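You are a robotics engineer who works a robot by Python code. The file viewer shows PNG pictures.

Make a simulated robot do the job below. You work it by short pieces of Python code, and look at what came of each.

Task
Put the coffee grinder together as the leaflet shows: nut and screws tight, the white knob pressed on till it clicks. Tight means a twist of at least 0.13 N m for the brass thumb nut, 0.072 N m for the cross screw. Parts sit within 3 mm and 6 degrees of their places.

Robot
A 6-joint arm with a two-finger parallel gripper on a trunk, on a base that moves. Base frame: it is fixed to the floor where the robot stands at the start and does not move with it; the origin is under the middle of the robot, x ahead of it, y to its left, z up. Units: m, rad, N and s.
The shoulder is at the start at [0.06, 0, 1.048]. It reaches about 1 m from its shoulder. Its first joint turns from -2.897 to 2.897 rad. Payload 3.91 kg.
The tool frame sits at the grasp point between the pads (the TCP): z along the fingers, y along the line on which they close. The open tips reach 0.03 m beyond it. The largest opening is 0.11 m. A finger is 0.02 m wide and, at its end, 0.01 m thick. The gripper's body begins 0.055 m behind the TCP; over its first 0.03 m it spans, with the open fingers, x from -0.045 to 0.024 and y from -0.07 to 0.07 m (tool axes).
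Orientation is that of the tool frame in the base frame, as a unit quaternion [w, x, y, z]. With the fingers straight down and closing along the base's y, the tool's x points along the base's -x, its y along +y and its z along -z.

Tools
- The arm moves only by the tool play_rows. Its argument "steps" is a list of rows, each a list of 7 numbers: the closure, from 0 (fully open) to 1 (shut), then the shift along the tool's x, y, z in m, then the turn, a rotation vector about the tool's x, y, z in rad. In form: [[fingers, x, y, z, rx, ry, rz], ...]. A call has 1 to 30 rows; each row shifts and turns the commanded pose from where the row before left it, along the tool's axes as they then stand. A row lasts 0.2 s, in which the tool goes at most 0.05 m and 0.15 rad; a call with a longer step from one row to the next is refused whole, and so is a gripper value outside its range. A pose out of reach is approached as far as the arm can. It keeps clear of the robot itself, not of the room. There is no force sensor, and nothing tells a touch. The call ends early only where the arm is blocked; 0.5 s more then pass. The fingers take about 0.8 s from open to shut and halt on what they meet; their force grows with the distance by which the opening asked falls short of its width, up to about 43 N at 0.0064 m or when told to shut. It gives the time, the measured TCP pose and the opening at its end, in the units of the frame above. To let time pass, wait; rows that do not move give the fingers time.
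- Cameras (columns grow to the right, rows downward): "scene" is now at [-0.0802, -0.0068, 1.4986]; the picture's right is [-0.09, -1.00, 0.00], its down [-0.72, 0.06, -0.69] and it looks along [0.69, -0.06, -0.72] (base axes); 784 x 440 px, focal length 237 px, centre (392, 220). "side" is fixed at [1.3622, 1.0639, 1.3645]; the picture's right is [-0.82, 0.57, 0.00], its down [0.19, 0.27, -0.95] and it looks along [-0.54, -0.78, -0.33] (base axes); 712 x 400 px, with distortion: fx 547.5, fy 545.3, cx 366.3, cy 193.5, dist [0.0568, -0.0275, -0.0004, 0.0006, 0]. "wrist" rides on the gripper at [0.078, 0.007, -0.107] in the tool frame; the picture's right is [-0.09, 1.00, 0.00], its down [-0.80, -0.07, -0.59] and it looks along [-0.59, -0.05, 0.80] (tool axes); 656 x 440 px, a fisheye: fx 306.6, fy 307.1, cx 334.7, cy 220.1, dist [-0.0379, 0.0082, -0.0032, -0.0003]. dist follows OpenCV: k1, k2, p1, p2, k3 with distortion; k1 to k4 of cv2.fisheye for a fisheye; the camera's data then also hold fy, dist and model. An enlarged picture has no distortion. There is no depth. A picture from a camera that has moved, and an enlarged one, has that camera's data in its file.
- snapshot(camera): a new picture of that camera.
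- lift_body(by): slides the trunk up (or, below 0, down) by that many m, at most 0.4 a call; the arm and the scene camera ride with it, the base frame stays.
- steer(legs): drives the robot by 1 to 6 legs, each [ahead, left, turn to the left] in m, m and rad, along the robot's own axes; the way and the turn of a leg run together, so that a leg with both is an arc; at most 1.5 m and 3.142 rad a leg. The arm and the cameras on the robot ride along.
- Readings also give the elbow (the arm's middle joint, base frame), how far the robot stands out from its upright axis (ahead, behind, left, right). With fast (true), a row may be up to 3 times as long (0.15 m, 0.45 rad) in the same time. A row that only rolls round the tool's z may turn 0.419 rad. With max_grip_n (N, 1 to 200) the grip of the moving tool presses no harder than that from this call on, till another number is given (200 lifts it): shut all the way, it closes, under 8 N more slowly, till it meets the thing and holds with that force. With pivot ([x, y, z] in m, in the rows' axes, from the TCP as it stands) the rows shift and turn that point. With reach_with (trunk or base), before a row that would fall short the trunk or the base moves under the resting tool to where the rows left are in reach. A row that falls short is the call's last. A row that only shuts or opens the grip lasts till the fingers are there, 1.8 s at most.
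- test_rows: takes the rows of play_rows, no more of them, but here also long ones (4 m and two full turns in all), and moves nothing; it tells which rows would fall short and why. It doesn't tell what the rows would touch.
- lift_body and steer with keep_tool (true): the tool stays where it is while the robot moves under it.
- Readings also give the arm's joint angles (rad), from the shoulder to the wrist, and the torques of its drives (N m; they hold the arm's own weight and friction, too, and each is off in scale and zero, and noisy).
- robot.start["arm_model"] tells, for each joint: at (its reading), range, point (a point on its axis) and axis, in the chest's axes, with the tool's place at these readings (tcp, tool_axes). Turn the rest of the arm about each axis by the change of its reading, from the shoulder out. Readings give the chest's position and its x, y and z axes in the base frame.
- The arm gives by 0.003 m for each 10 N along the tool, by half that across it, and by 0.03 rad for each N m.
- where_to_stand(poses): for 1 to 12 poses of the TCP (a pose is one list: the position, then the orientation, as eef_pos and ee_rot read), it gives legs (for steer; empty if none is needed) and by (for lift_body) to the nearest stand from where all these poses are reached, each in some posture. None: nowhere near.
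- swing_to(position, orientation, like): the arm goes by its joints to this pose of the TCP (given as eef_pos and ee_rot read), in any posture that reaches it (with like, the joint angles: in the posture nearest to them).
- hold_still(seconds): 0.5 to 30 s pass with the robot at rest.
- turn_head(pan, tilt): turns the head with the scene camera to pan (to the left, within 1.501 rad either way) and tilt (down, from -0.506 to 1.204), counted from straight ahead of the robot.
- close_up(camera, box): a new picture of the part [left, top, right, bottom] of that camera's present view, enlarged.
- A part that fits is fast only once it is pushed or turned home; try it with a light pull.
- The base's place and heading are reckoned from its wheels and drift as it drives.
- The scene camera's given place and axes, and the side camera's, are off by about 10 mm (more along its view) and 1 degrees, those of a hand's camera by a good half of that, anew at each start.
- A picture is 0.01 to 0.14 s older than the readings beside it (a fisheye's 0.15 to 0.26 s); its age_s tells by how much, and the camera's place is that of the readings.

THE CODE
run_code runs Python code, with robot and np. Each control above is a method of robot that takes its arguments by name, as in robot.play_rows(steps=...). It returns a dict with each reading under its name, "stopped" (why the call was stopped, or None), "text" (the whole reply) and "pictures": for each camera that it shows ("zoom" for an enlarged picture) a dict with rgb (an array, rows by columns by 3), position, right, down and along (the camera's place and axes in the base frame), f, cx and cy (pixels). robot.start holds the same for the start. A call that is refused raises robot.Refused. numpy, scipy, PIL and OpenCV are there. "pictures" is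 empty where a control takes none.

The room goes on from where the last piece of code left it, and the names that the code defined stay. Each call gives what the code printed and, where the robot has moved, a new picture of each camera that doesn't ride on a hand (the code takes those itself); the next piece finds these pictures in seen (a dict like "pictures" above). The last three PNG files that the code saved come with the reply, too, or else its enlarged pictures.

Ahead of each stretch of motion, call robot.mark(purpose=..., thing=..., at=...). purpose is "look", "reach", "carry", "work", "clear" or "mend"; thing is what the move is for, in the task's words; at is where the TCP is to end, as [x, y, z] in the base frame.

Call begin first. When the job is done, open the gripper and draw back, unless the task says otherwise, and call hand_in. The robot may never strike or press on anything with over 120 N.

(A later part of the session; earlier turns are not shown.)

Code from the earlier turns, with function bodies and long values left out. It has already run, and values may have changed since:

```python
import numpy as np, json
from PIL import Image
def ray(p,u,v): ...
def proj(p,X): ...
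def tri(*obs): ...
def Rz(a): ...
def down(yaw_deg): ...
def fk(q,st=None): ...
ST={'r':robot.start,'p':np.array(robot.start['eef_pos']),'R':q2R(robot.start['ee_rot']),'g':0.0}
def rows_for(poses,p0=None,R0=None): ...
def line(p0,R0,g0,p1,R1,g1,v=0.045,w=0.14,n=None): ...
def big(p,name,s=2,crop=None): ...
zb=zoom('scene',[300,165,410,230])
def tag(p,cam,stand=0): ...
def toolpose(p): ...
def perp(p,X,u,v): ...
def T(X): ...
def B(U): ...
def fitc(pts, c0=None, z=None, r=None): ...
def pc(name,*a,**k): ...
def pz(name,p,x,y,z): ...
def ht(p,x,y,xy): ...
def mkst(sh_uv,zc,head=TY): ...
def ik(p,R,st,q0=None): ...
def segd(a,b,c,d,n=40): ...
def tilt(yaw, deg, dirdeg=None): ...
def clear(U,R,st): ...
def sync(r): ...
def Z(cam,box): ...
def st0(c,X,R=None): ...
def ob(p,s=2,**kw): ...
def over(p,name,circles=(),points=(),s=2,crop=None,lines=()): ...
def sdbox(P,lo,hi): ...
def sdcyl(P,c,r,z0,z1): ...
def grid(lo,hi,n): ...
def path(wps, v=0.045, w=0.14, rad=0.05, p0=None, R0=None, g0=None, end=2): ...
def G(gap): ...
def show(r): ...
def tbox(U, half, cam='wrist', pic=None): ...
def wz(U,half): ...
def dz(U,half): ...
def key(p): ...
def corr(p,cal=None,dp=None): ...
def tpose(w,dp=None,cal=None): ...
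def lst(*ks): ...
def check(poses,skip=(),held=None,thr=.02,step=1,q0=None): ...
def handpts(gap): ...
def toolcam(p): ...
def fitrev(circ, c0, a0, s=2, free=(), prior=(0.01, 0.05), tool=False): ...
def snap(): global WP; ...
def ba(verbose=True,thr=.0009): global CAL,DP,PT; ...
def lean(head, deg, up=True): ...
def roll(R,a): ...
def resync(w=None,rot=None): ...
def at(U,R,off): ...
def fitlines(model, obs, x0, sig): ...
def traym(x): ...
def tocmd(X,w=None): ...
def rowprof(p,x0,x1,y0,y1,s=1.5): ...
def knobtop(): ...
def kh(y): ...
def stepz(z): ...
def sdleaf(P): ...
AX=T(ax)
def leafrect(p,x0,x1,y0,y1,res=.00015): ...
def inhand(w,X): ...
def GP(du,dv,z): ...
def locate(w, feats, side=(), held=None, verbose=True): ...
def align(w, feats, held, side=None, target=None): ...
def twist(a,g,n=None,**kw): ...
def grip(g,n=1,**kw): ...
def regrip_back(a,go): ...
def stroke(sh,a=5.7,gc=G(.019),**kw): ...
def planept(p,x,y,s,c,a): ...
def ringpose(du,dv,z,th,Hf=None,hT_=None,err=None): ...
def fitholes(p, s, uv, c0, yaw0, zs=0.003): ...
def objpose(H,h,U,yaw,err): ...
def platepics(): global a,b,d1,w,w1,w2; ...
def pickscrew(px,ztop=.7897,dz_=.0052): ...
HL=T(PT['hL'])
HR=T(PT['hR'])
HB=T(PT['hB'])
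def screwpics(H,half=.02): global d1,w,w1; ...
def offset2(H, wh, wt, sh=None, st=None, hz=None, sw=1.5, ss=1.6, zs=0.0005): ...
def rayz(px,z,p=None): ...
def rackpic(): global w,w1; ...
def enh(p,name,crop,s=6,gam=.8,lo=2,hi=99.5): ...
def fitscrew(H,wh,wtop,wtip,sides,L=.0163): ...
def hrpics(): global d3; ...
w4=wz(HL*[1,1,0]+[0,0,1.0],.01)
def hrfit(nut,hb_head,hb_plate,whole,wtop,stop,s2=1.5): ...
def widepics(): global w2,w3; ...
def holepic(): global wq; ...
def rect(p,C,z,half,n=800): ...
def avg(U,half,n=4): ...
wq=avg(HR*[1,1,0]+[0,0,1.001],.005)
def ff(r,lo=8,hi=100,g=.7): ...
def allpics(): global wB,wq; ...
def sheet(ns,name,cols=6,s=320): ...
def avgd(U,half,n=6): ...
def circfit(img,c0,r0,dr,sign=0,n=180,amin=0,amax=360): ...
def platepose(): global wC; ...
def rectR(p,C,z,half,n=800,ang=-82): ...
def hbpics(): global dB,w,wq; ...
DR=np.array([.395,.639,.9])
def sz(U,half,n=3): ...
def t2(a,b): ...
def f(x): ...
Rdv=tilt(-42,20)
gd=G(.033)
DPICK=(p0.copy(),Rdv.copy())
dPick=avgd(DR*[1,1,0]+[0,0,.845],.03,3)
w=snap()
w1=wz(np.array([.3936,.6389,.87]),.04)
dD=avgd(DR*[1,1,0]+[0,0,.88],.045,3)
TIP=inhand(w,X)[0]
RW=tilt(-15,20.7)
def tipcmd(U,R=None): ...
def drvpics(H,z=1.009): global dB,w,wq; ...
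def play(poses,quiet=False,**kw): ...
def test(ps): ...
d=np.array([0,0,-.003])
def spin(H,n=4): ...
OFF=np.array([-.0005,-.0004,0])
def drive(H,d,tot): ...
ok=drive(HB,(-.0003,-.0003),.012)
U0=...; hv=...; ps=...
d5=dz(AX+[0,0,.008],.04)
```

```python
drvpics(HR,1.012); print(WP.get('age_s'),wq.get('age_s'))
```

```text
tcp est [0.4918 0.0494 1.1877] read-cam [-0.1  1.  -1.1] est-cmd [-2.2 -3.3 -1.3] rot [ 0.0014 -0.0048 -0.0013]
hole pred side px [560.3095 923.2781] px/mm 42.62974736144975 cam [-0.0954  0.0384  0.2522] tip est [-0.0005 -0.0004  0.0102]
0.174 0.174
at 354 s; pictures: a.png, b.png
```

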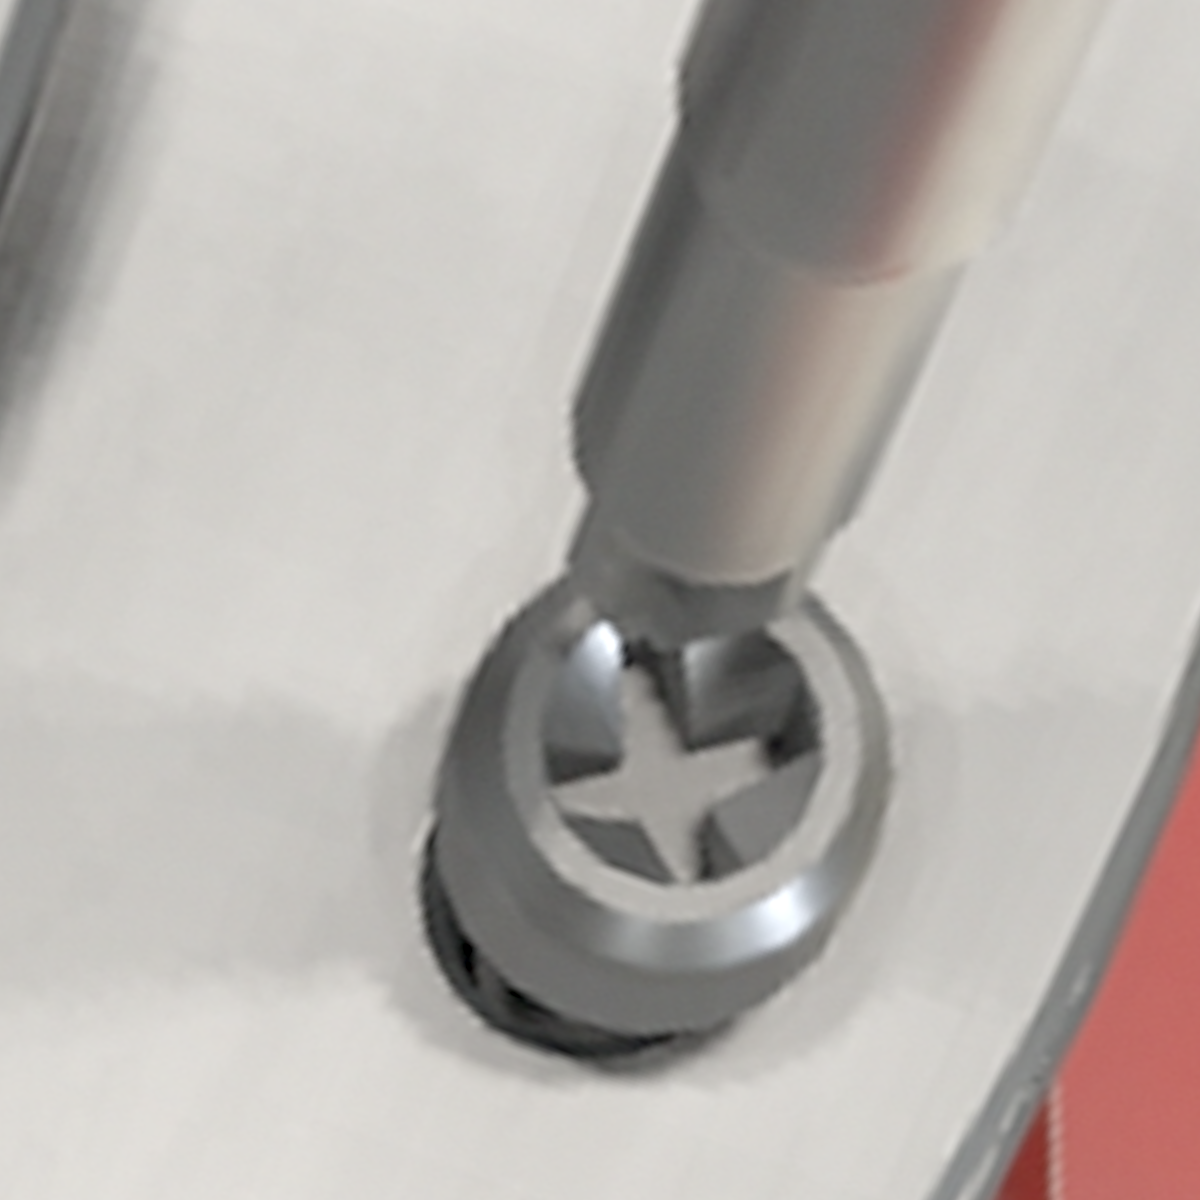

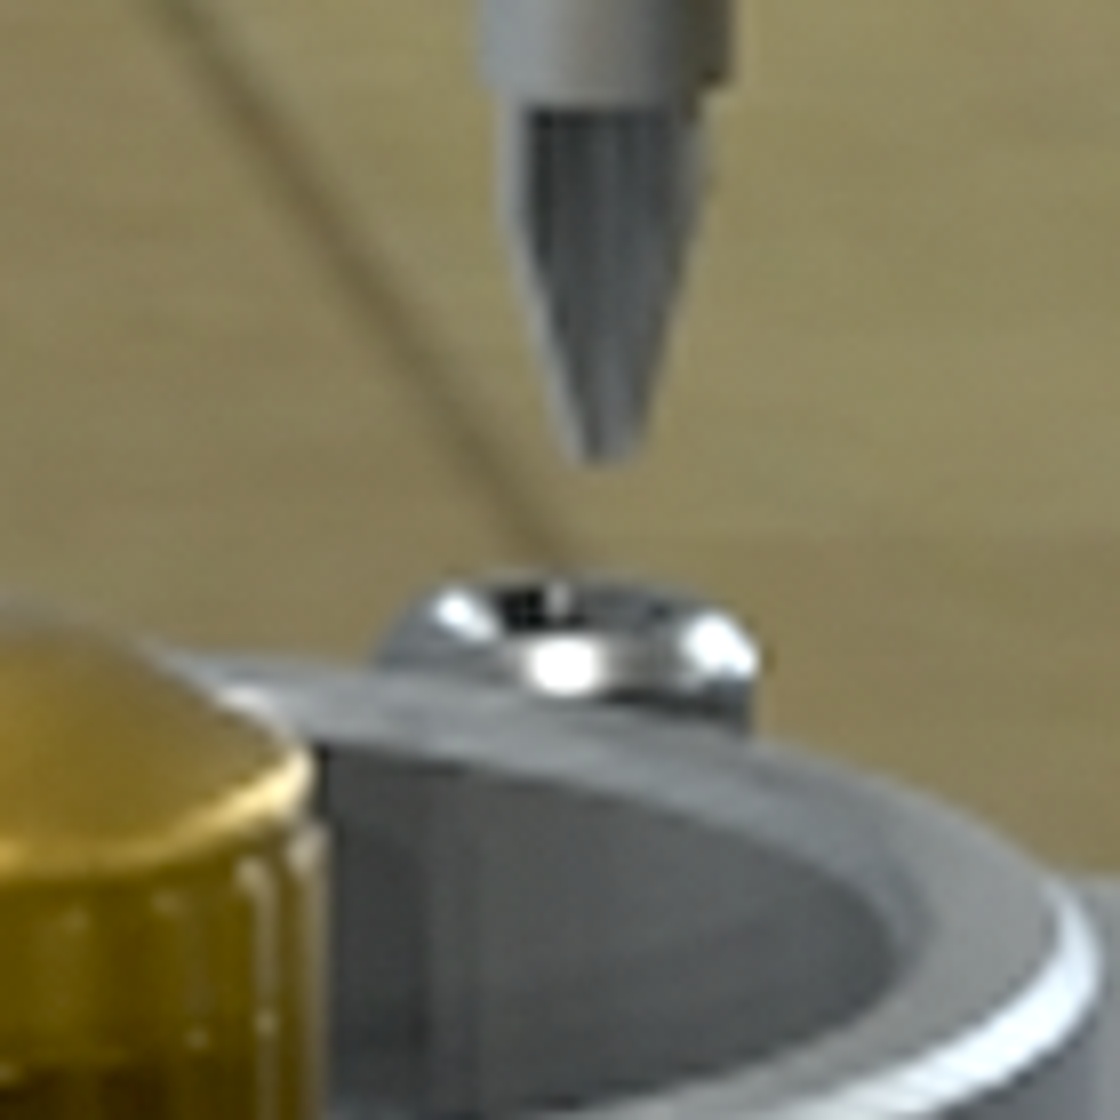

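```python
U0=T(ST['p']); d=np.array([.0005,-.0002,-.0022])
robot.mark(purpose='work',thing='cross screw',at=B(U0+d-[0,0,.01]).tolist())
play([(B(U0+d*f),RW,gd) for f in (.7,1,1)]); drvpics(HR,1.012)
```

```text
t 355.3 U [0.4931 0.0504 1.1865] gap 0.042 stop None err [-1.3 -2.  -0.3] rot [ 0.    -0.003  0.001] chest z 1.1147
  q [0.679, 0.119, 0.0, 1.766, 0.182, 0.929, -0.501] tau [-0.72, -12.77, -0.39, -10.39, -1.08, -0.52, 0.04]
tcp est [0.4933 0.05   1.1855] read-cam [-0.4  0.8  2. ] est-cmd [-1.1 -2.4 -1.3] rot [ 0.0006 -0.0045 -0.0014]
hole pred side px [560.3095 923.2781] px/mm 42.62974736144975 cam [-0.0938  0.0391  0.25  ] tip est [0.001 0.    0.008]
at 355 s; pictures: scene, side, a.png, b.png
```

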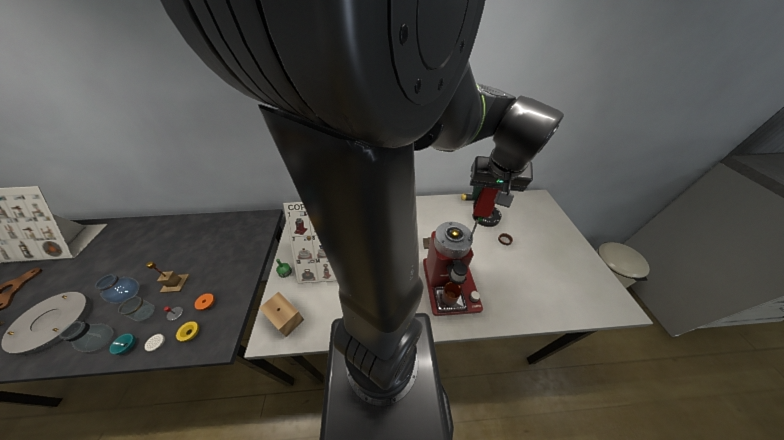

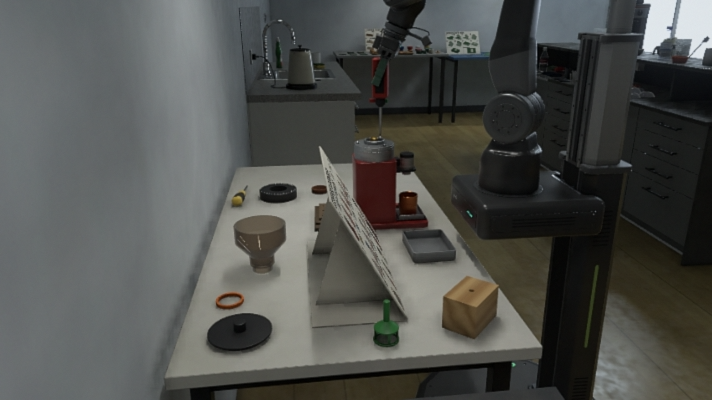

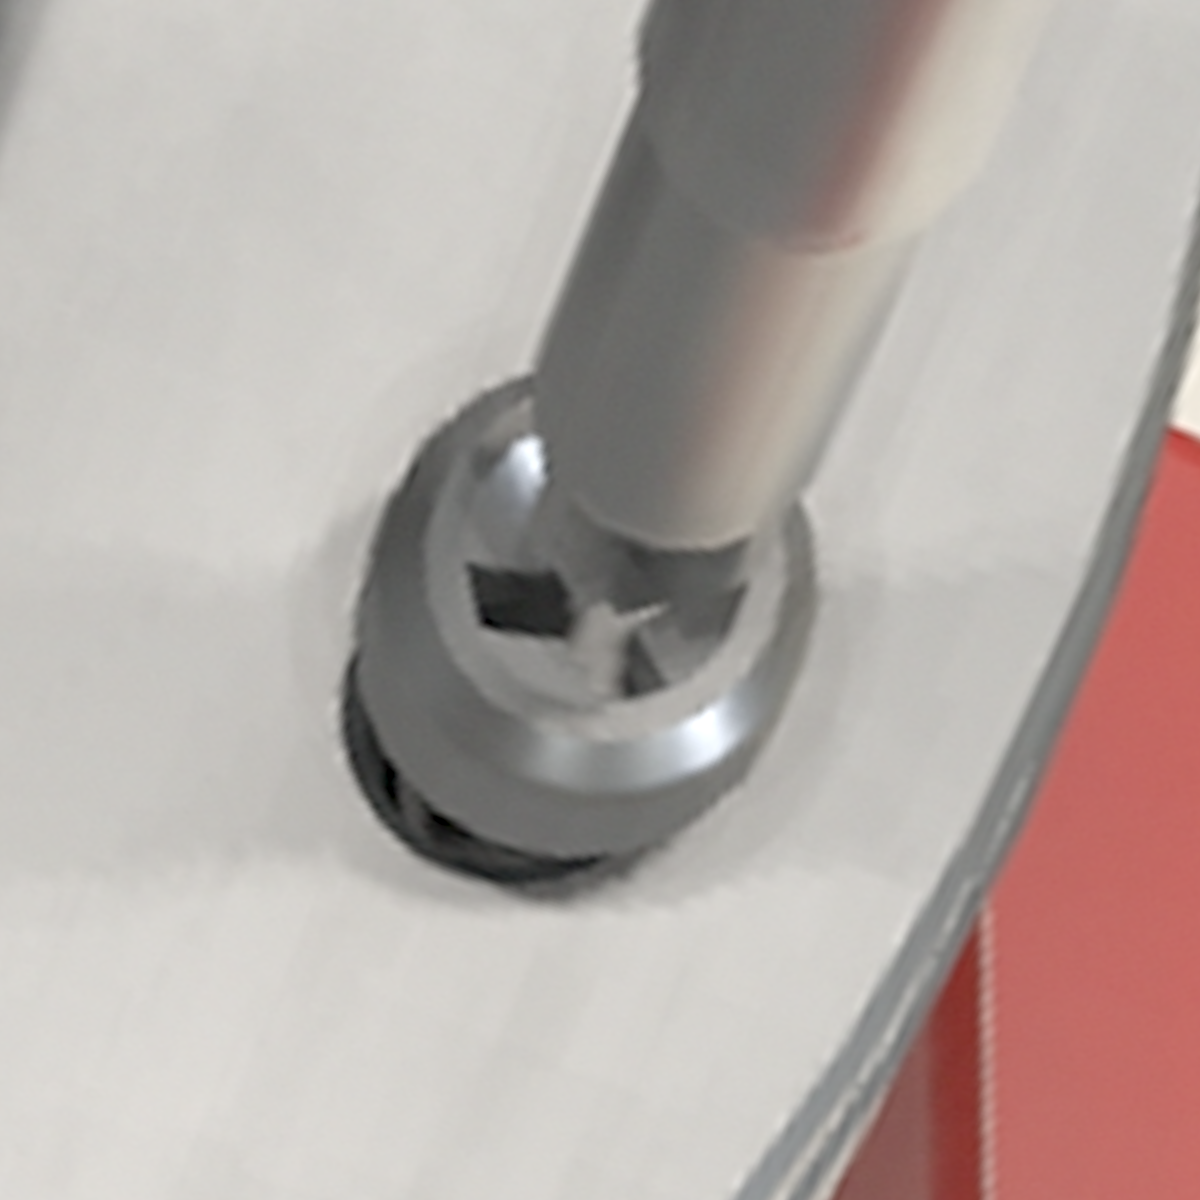

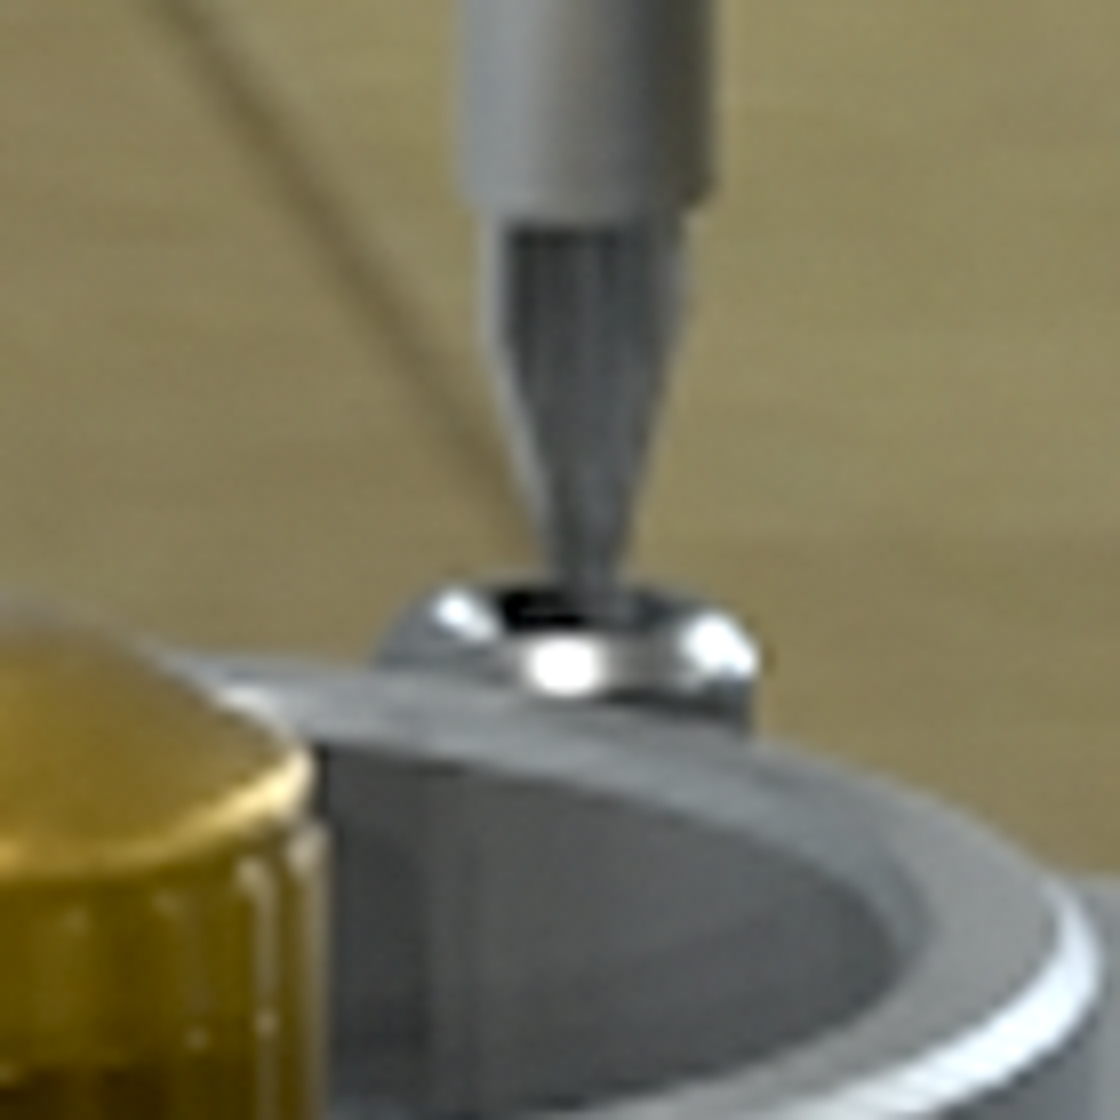

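```python
ok=drive(HR,(.0002,.0001),.0104); print(ok)
if ok:
    U0=T(ST['p'])
    robot.mark(purpose='carry',thing='screwdriver',at=DPICK[0].tolist())
    play([(B(U0+[0,0,z]),RW,gd) for z in (.007,.02,.032,.036,.036)])
drvpics(HR,1.012)
```

```text
[(357.4, -6.48, -0.02, 1.1806), (357.9, -6.38, 0.09, 1.1807), (358.4, -6.92, 0.06, 1.1806), (358.9, -7.68, 0.02, 1.1802), (359.4, -8.9, 0.11, 1.18), (359.9, -8.64, 0.47, 1.18)]
True
t 361.2 U [0.493  0.0494 1.2126] gap 0.042 stop None err [-1.7 -3.1  0.2] rot [ 0.    -0.003  0.001] chest z 1.1136
  q [0.677, 0.087, 0.0, 1.717, 0.171, 1.007, -0.483] tau [-0.4, -13.32, -0.38, -11.17, -1.06, -0.4, 0.05]
tcp est [0.4929 0.0497 1.2129] read-cam [ 0.3 -0.6 -0.6] est-cmd [-1.8 -2.8  0.5] rot [ 0.0005 -0.0039 -0.001 ]
hole pred side px [560.3095 923.2781] px/mm 42.62974736144975 cam [-0.0943  0.0388  0.2775] tip est [ 0.0004 -0.0003  0.0354]
at 361 s; pictures: scene, side, a.png, b.png
```

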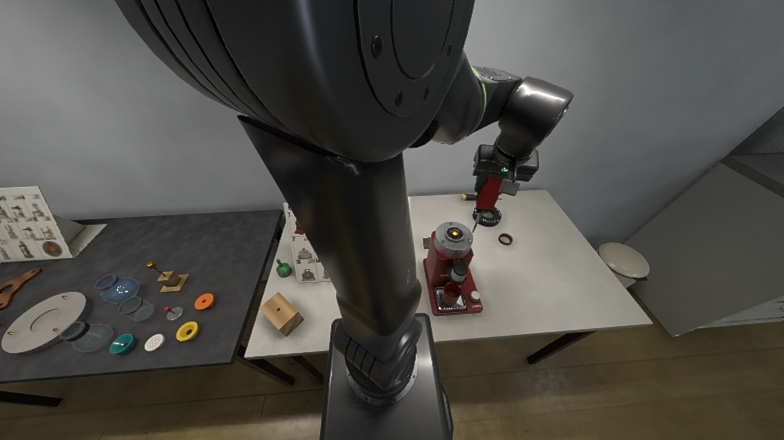

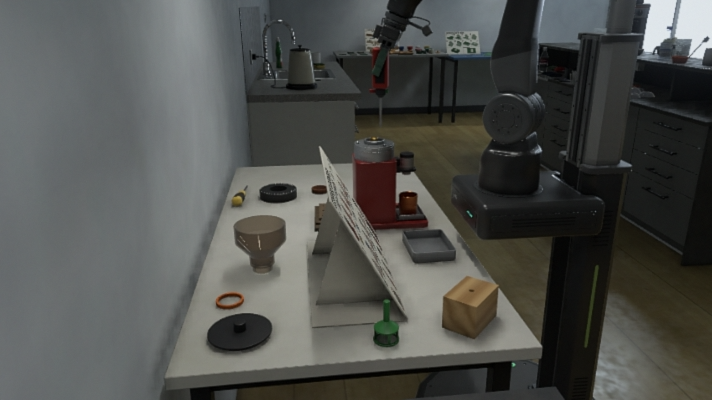

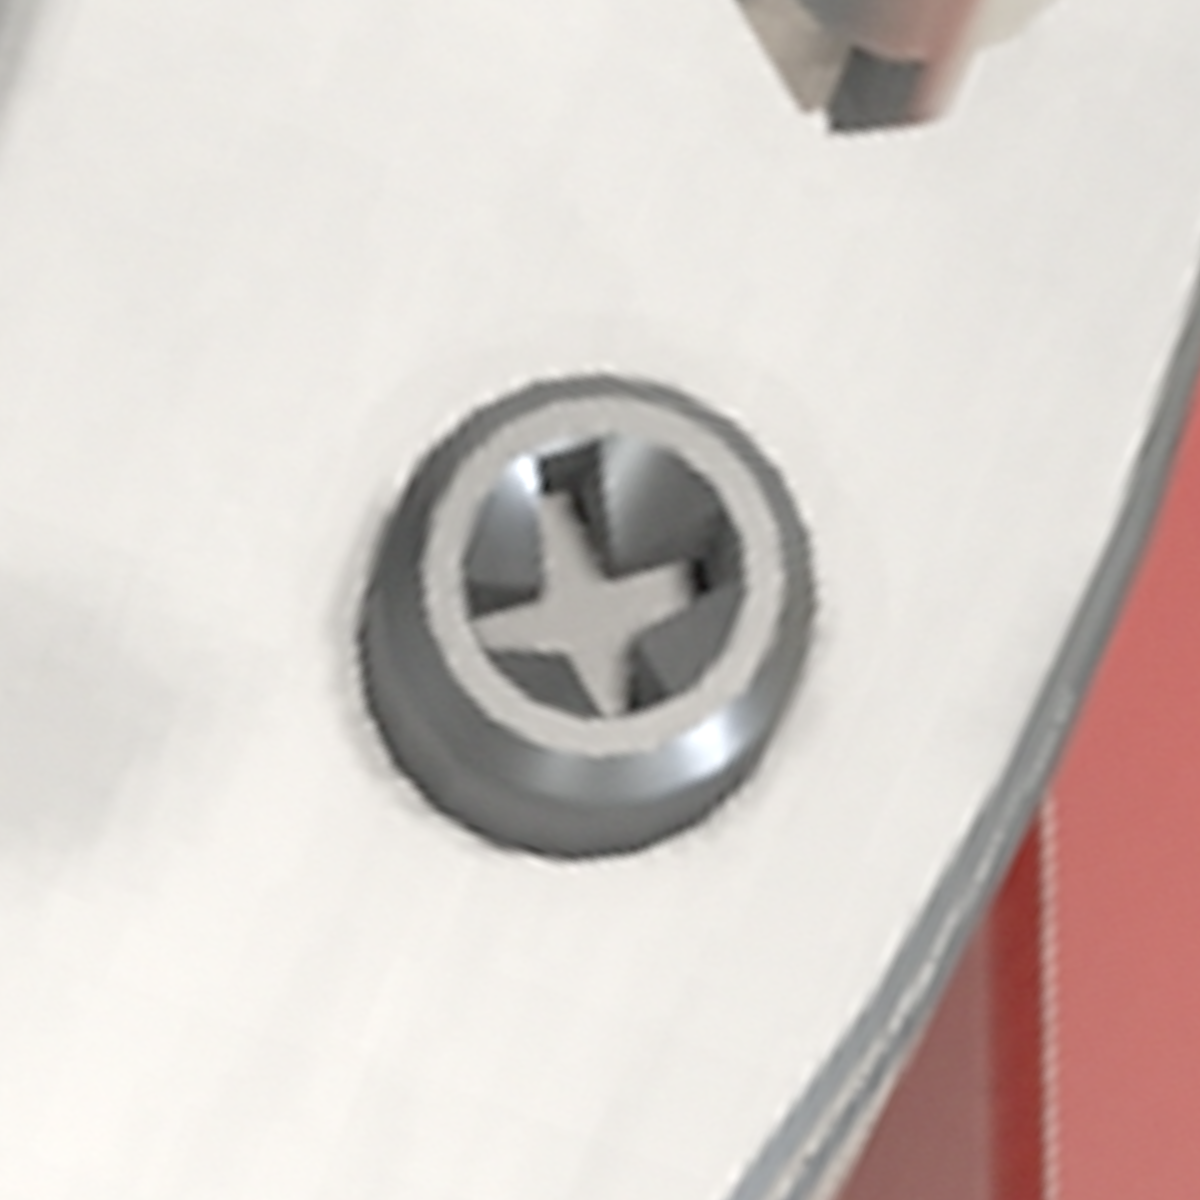

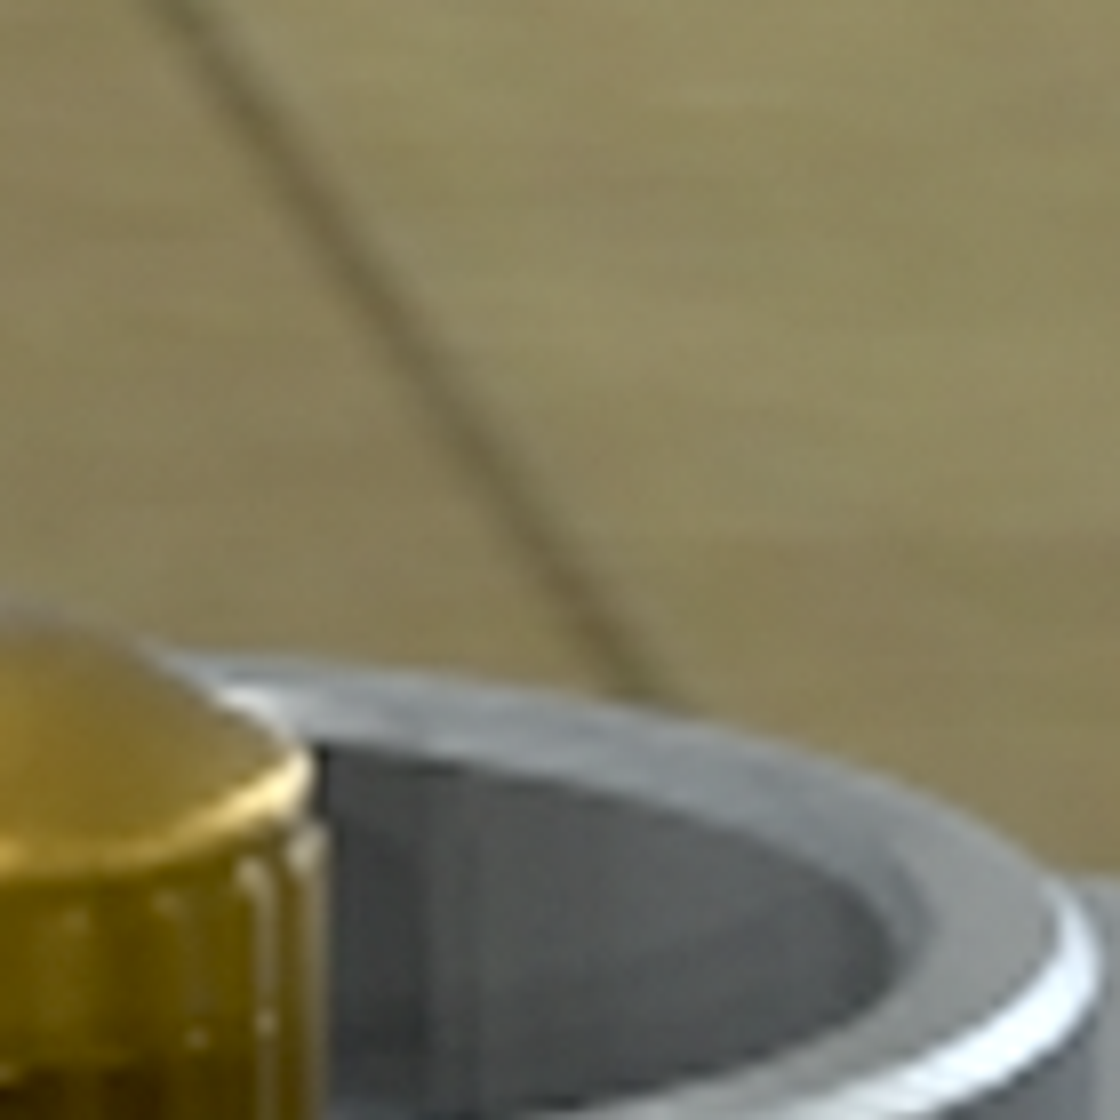

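```python
pk=T(DPICK[0]); hv=pk+[0,0,.073]
ps=path([(np.array([.555,.17,1.22]),tilt(-17,20.6),gd),(np.array([.555,.38,1.20]),tilt(-25,20.4),gd),(np.array([.44,.58,1.12]),tilt(-38,20),gd),(hv+[0,-.002,.035],Rdv,gd),(hv,Rdv,gd)],rad=.04,end=3)
check(ps,skip=('driver',),thr=.03,held=.042); test(ps)
for p,R,_ in ps: print(T(p+R@TIP).round(3),end=' ')
```

```text
n 19 close: {} 
 qmin [-1.38 -0.03  0.    1.74 -0.4   0.9  -0.37] qmax [0.58 0.54 0.   1.98 0.13 1.09 2.39] maxstep 0.21
every row is in reach
[0.505 0.076 1.036] [0.524 0.113 1.039] [0.542 0.15  1.041] [0.552 0.191 1.04 ] [0.553 0.232 1.037] [0.553 0.274 1.033] [0.553 0.315 1.029] [0.552 0.357 1.024] [0.543 0.397 1.016] [0.524 0.432 1.002] [0.504 0.466 0.989] [0.485 0.501 0.975] [0.465 0.535 0.961] [0.445 0.569 0.946] [0.425 0.598 0.924] [0.407 0.622 0.896] [0.396 0.637 0.871] [0.393 0.642 0.851] [0.393 0.643 0.841]
at 361 s; pictures: scene, side
```

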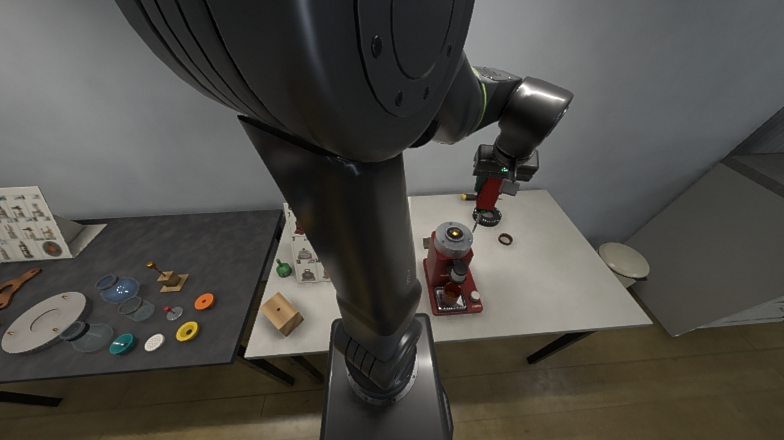

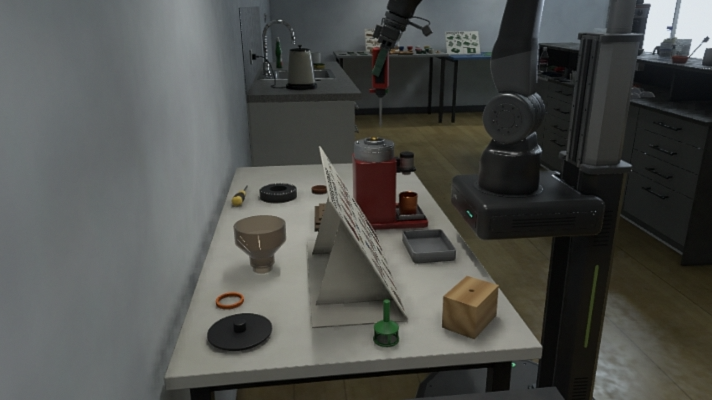

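```python
play(ps+[ps[-1]]*2)
HOLE=np.array([.3940,.6389,.829])
def blockpics():
    global w,w1,dD
    w=snap(); w1=wz(HOLE+[0,0,.005],.02); big(w1,'a.png',1.5)
    dD=avgd(HOLE+[0,0,.01],.02,2); Image.fromarray(ff(dD['rgb'],0,200,.7)).resize((1424,796),Image.BICUBIC).save('b.png')
blockpics()
```

```text
t 366.3 U [0.3944 0.6365 1.0161] gap 0.042 stop None err [-0.5 -3.5 -1.9] rot [-0.001 -0.     0.003] chest z 1.1155
  q [-1.375, 0.543, 0.0, 1.941, -0.391, 0.881, 2.393] tau [0.16, -22.2, -0.27, -5.23, -1.06, 0.34, -0.03]
tcp est [0.3943 0.6368 1.0155] read-cam [ 0.1 -0.5  1.2] est-cmd [-0.5 -3.3 -2.5] rot [-0.0019 -0.001  -0.0006]
at 366 s; pictures: scene, side, a.png, b.png
```

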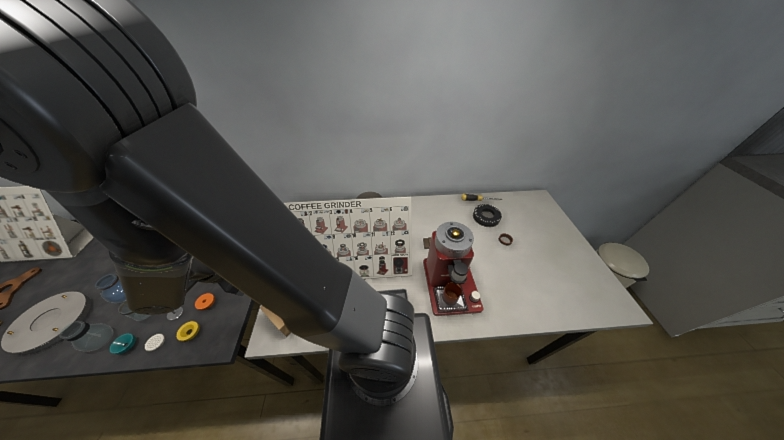

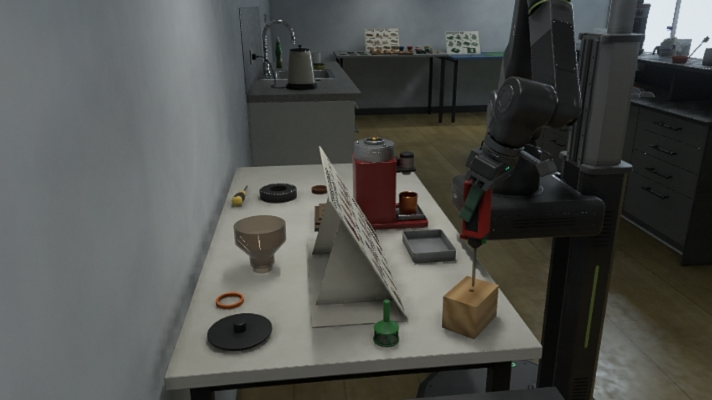

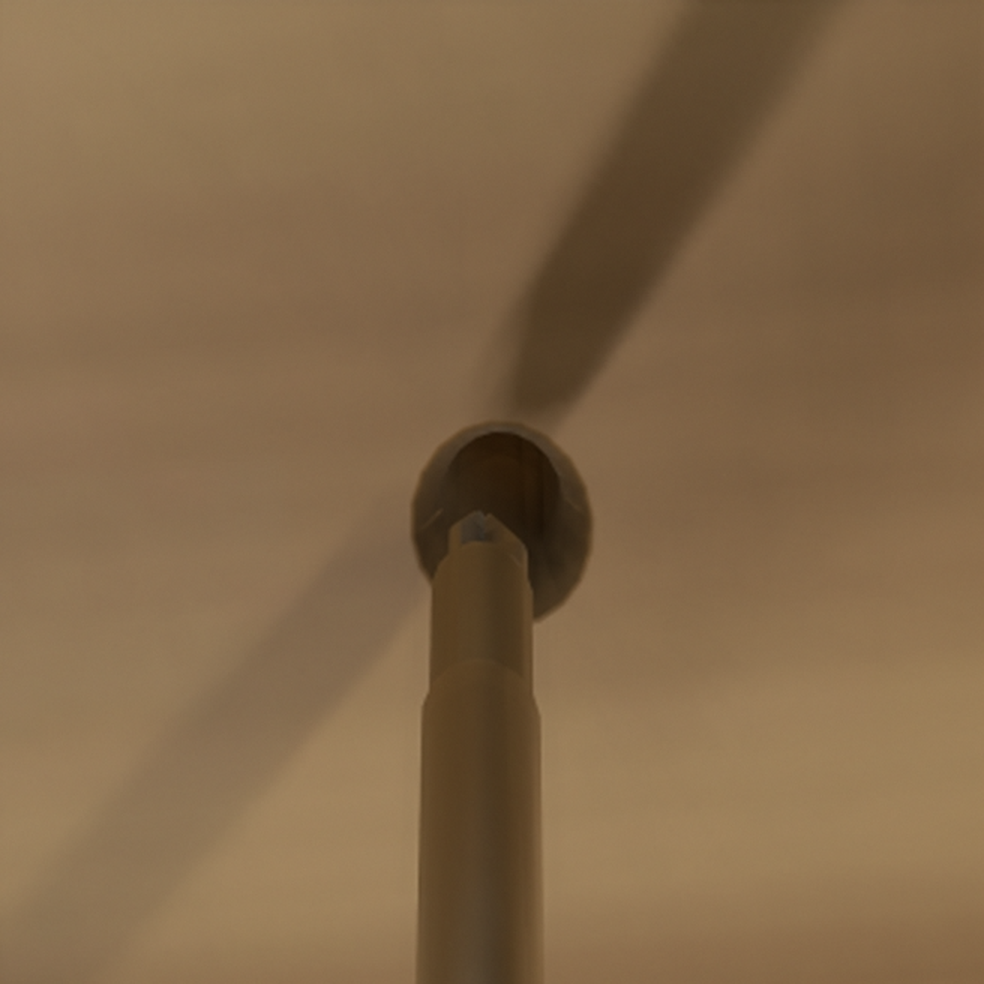

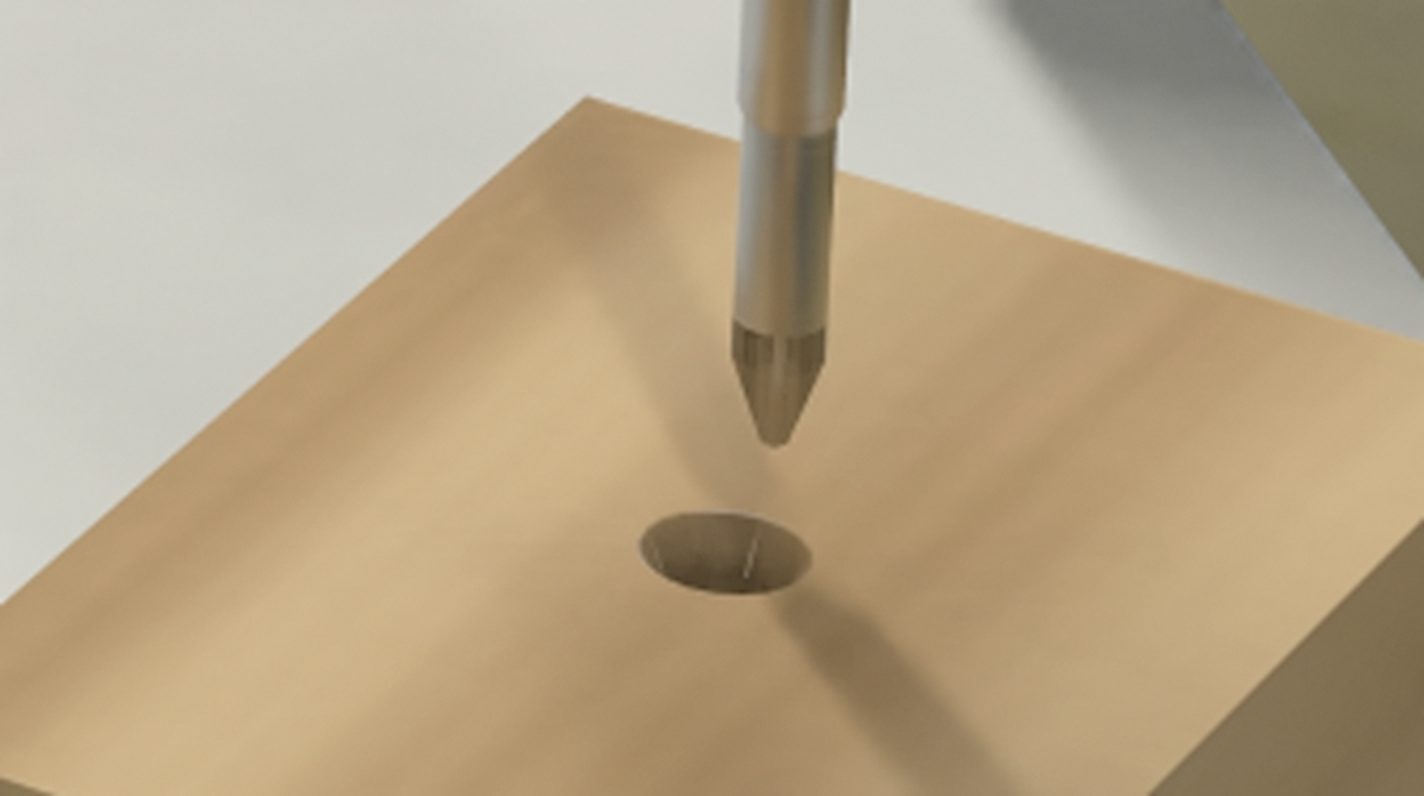

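```python
cw,cd=corr(w1),corr(dD)
Xh,e=tri((cw,502/1.5,524/1.5),(cd,725/2,553/2)); Xt,e2=tri((cw,481/1.5,515/1.5),(cd,774/2,444/2)); print(T(Xh),e,T(Xt),e2,'tip-hole',(T(Xt-Xh)*1000).round(2),'in hand',inhand(w,Xt)[0],TIP)
# shaft direction from both cameras
def lineplane(c,a,b,s): 
    o,d1_=ray(c,a[0]/s,a[1]/s); o,d2_=ray(c,b[0]/s,b[1]/s); n=np.cross(d1_,d2_); return n/np.linalg.norm(n)
dD3=avgd(HOLE+[0,0,.055],.05,2); Image.fromarray(ff(dD3['rgb'],0,200,.7)).resize((1424,796),Image.BICUBIC).save('b.png')
w3=wz(HOLE+[0,0,.045],.03); big(w3,'a.png',1.5)
```

```text
[0.3938 0.6379 0.829 ] [0.0008, 0.0008] [0.391  0.6395 0.8373] [0.0002, 0.0002] tip-hole [-2.79  1.62  8.26] in hand [ 0.0653 -0.      0.1659] [0.0639 0.0004 0.1656]
at 366 s; pictures: b.png, a.png
```

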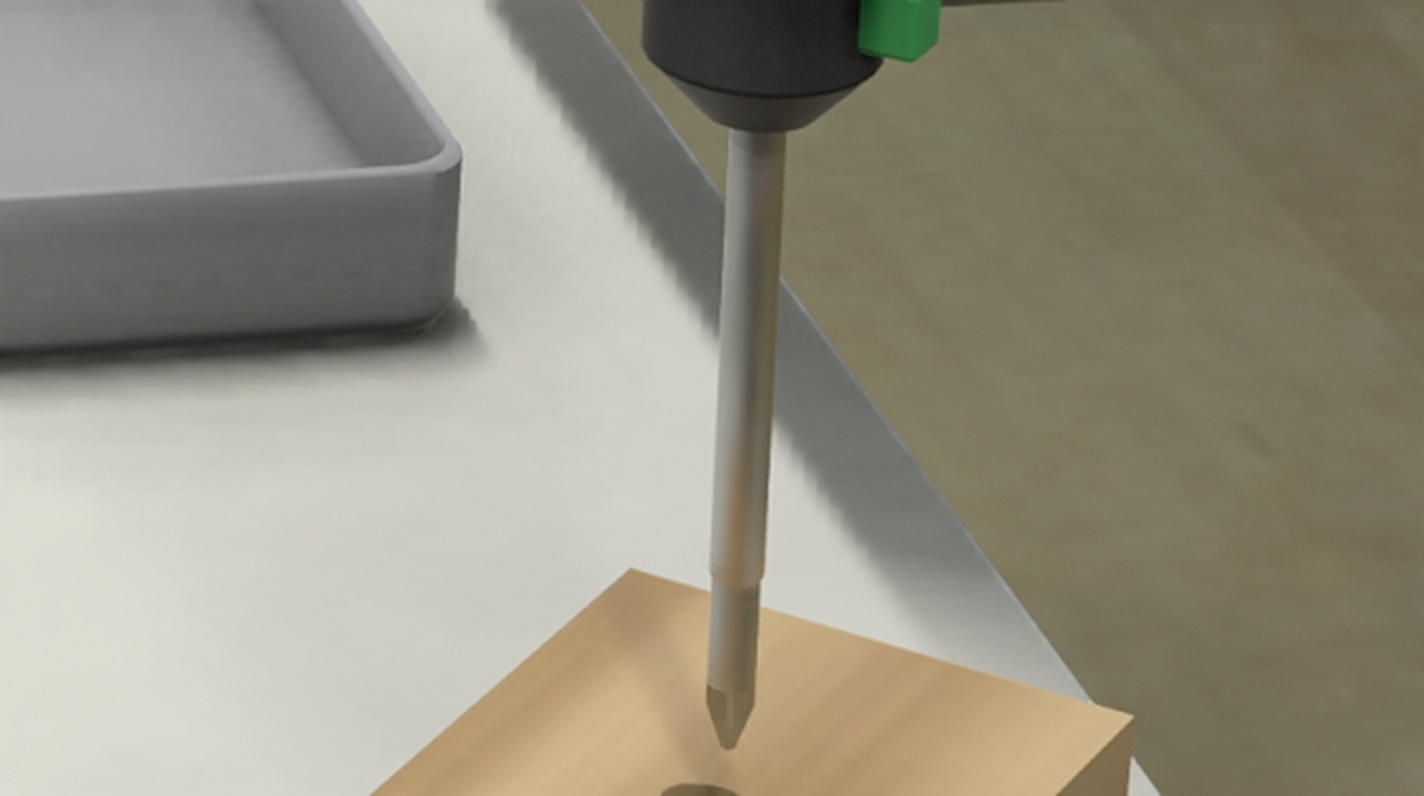

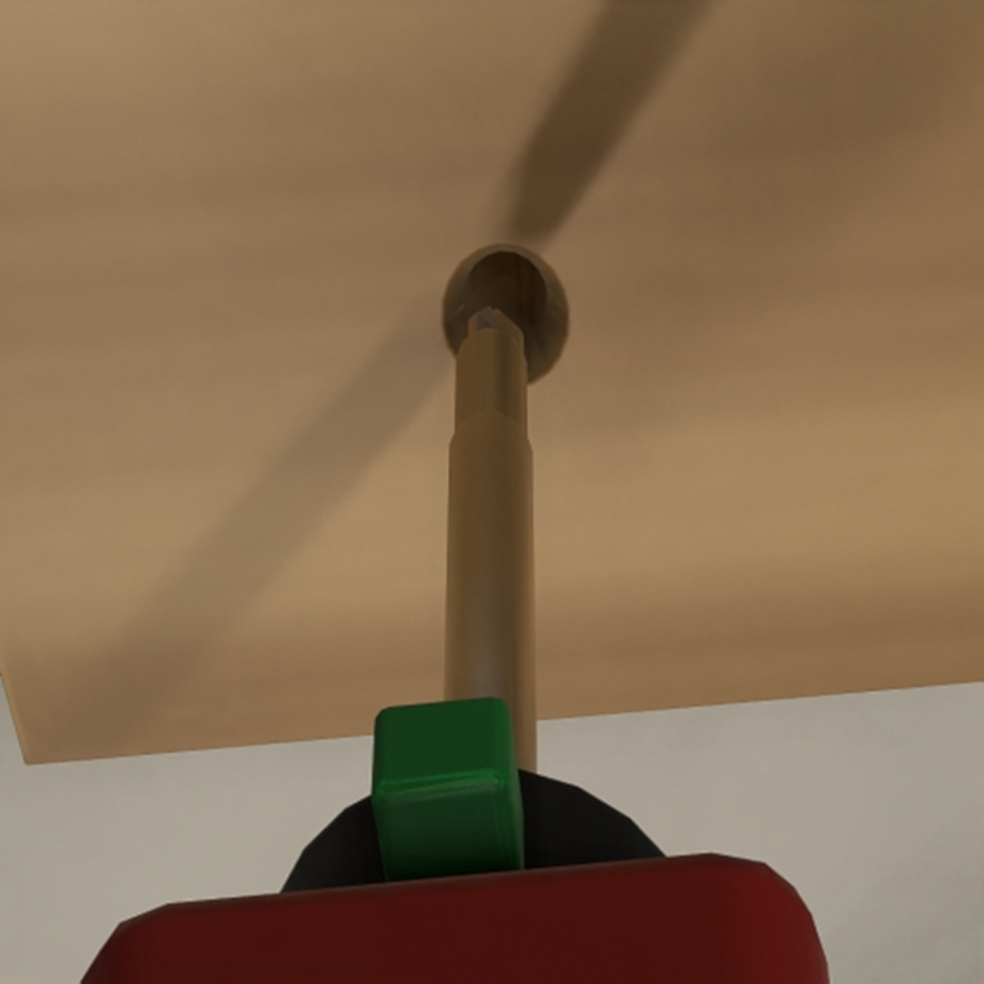

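```python
Rdv2=tilt(-42,21); U0=T(ST['p'])+[.0004,.0003,0]
ps=[(B(U0-[0,0,z]),Rdv2,gd) for z in (.002,.006,.012,.022,.037,.052,.062,.067,.067)]
play(ps)
w=snap(); w1=wz(HOLE+[0,0,.005],.02); big(w1,'a.png',1.2)
dD=avgd(DR*[1,1,0]+[0,0,.845],.03,2)
Image.fromarray(np.vstack([ff(dPick['rgb'],0,200,.7),ff(dD['rgb'],0,200,.7)])).resize((1068,1194),Image.BICUBIC).save('b.png')
```

```text
t 368.5 U [0.3947 0.6366 0.9485] gap 0.042 stop None err [-0.5 -3.8 -2.5] rot [ 0.001 -0.001  0.001] chest z 1.1155
  q [-1.375, 0.71, 0.0, 1.986, -0.501, 0.7, 2.536] tau [0.16, -24.19, -0.44, -3.34, -0.76, 0.33, 0.07]
tcp est [0.3947 0.6371 0.9479] read-cam [-0.1 -1.1  1.2] est-cmd [-0.5 -3.2 -3.1] rot [ 0.0022 -0.0011  0.0004]
at 369 s; pictures: scene, side, a.png, b.png
```

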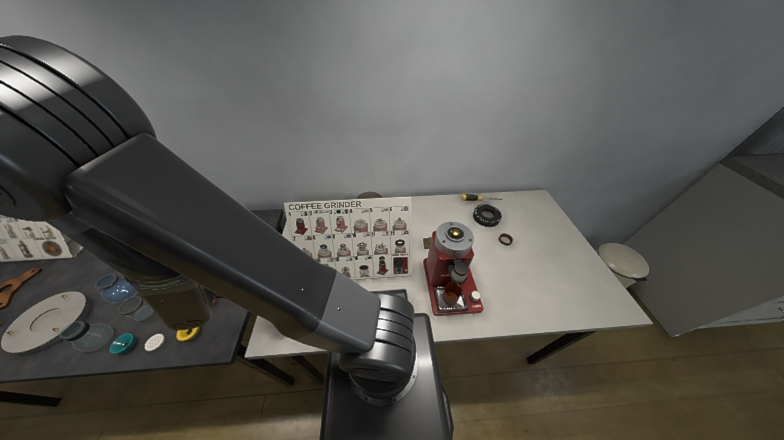

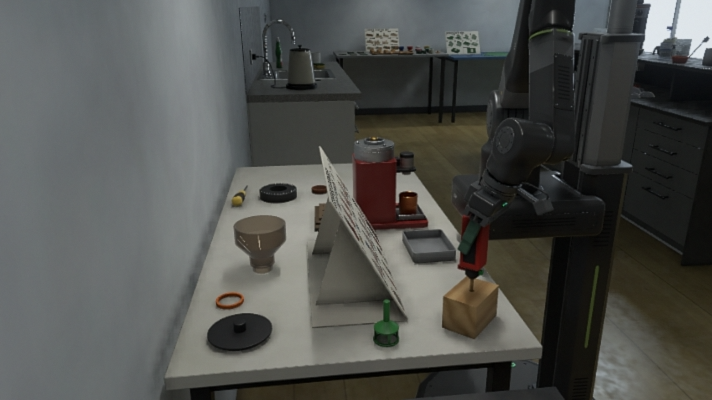

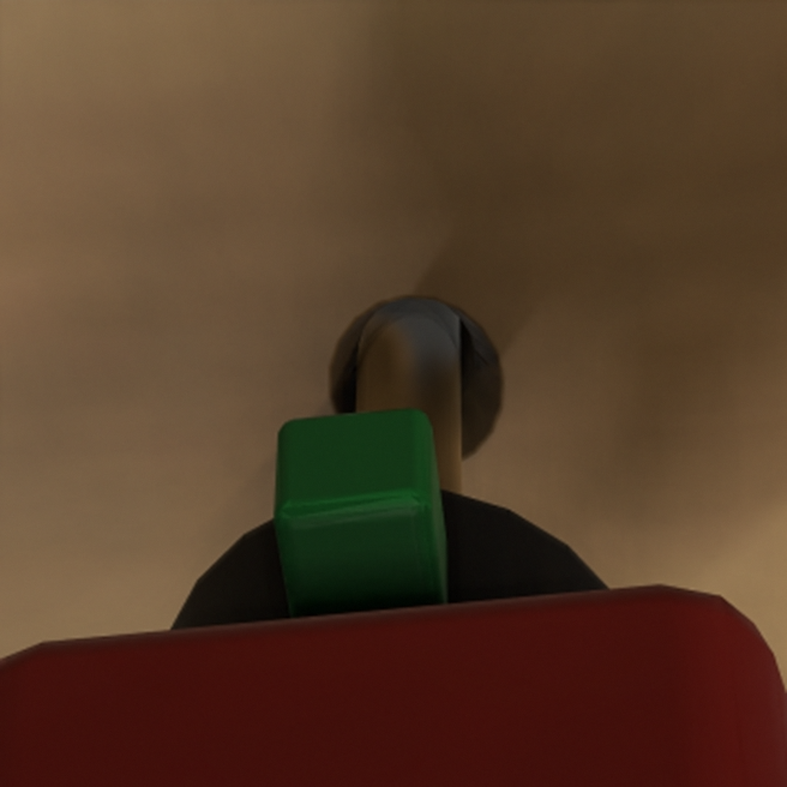

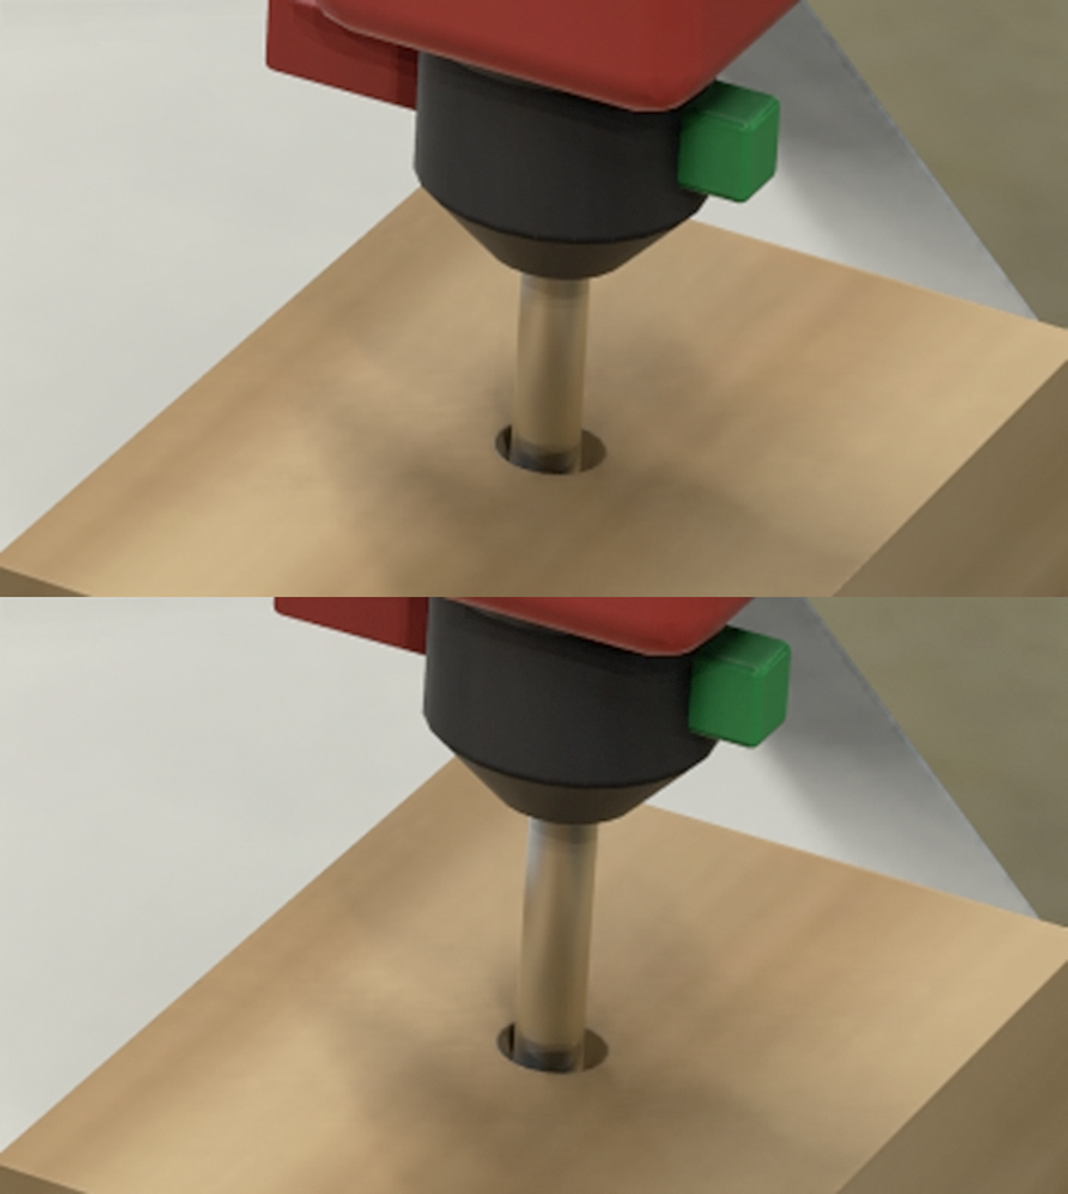

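```python
DL=np.array([.797,-.172,.775])
S1=tag(robot.snapshot(camera='scene')['pictures']['scene'],'scene',1)
sD=sz(DL,.075,4); Image.fromarray(ff(sD['rgb'],0,150,.55)).resize((1568,880),Image.BICUBIC).save('a.png')
dD=avgd(DL,.06,4); Image.fromarray(ff(dD['rgb'],0,130,.55)).resize((1424,796),Image.BICUBIC).save('b.png')
L=leafrect(zb,.34,.419,.14,.21,res=.00008); L2=leafrect(zb,0.008,.078,.225,.295,res=.00008); Image.fromarray(np.hstack([L[:870],L2[:870]])).save('c.png')
```

```text
at 369 s; pictures: a.png, b.png, c.png
```

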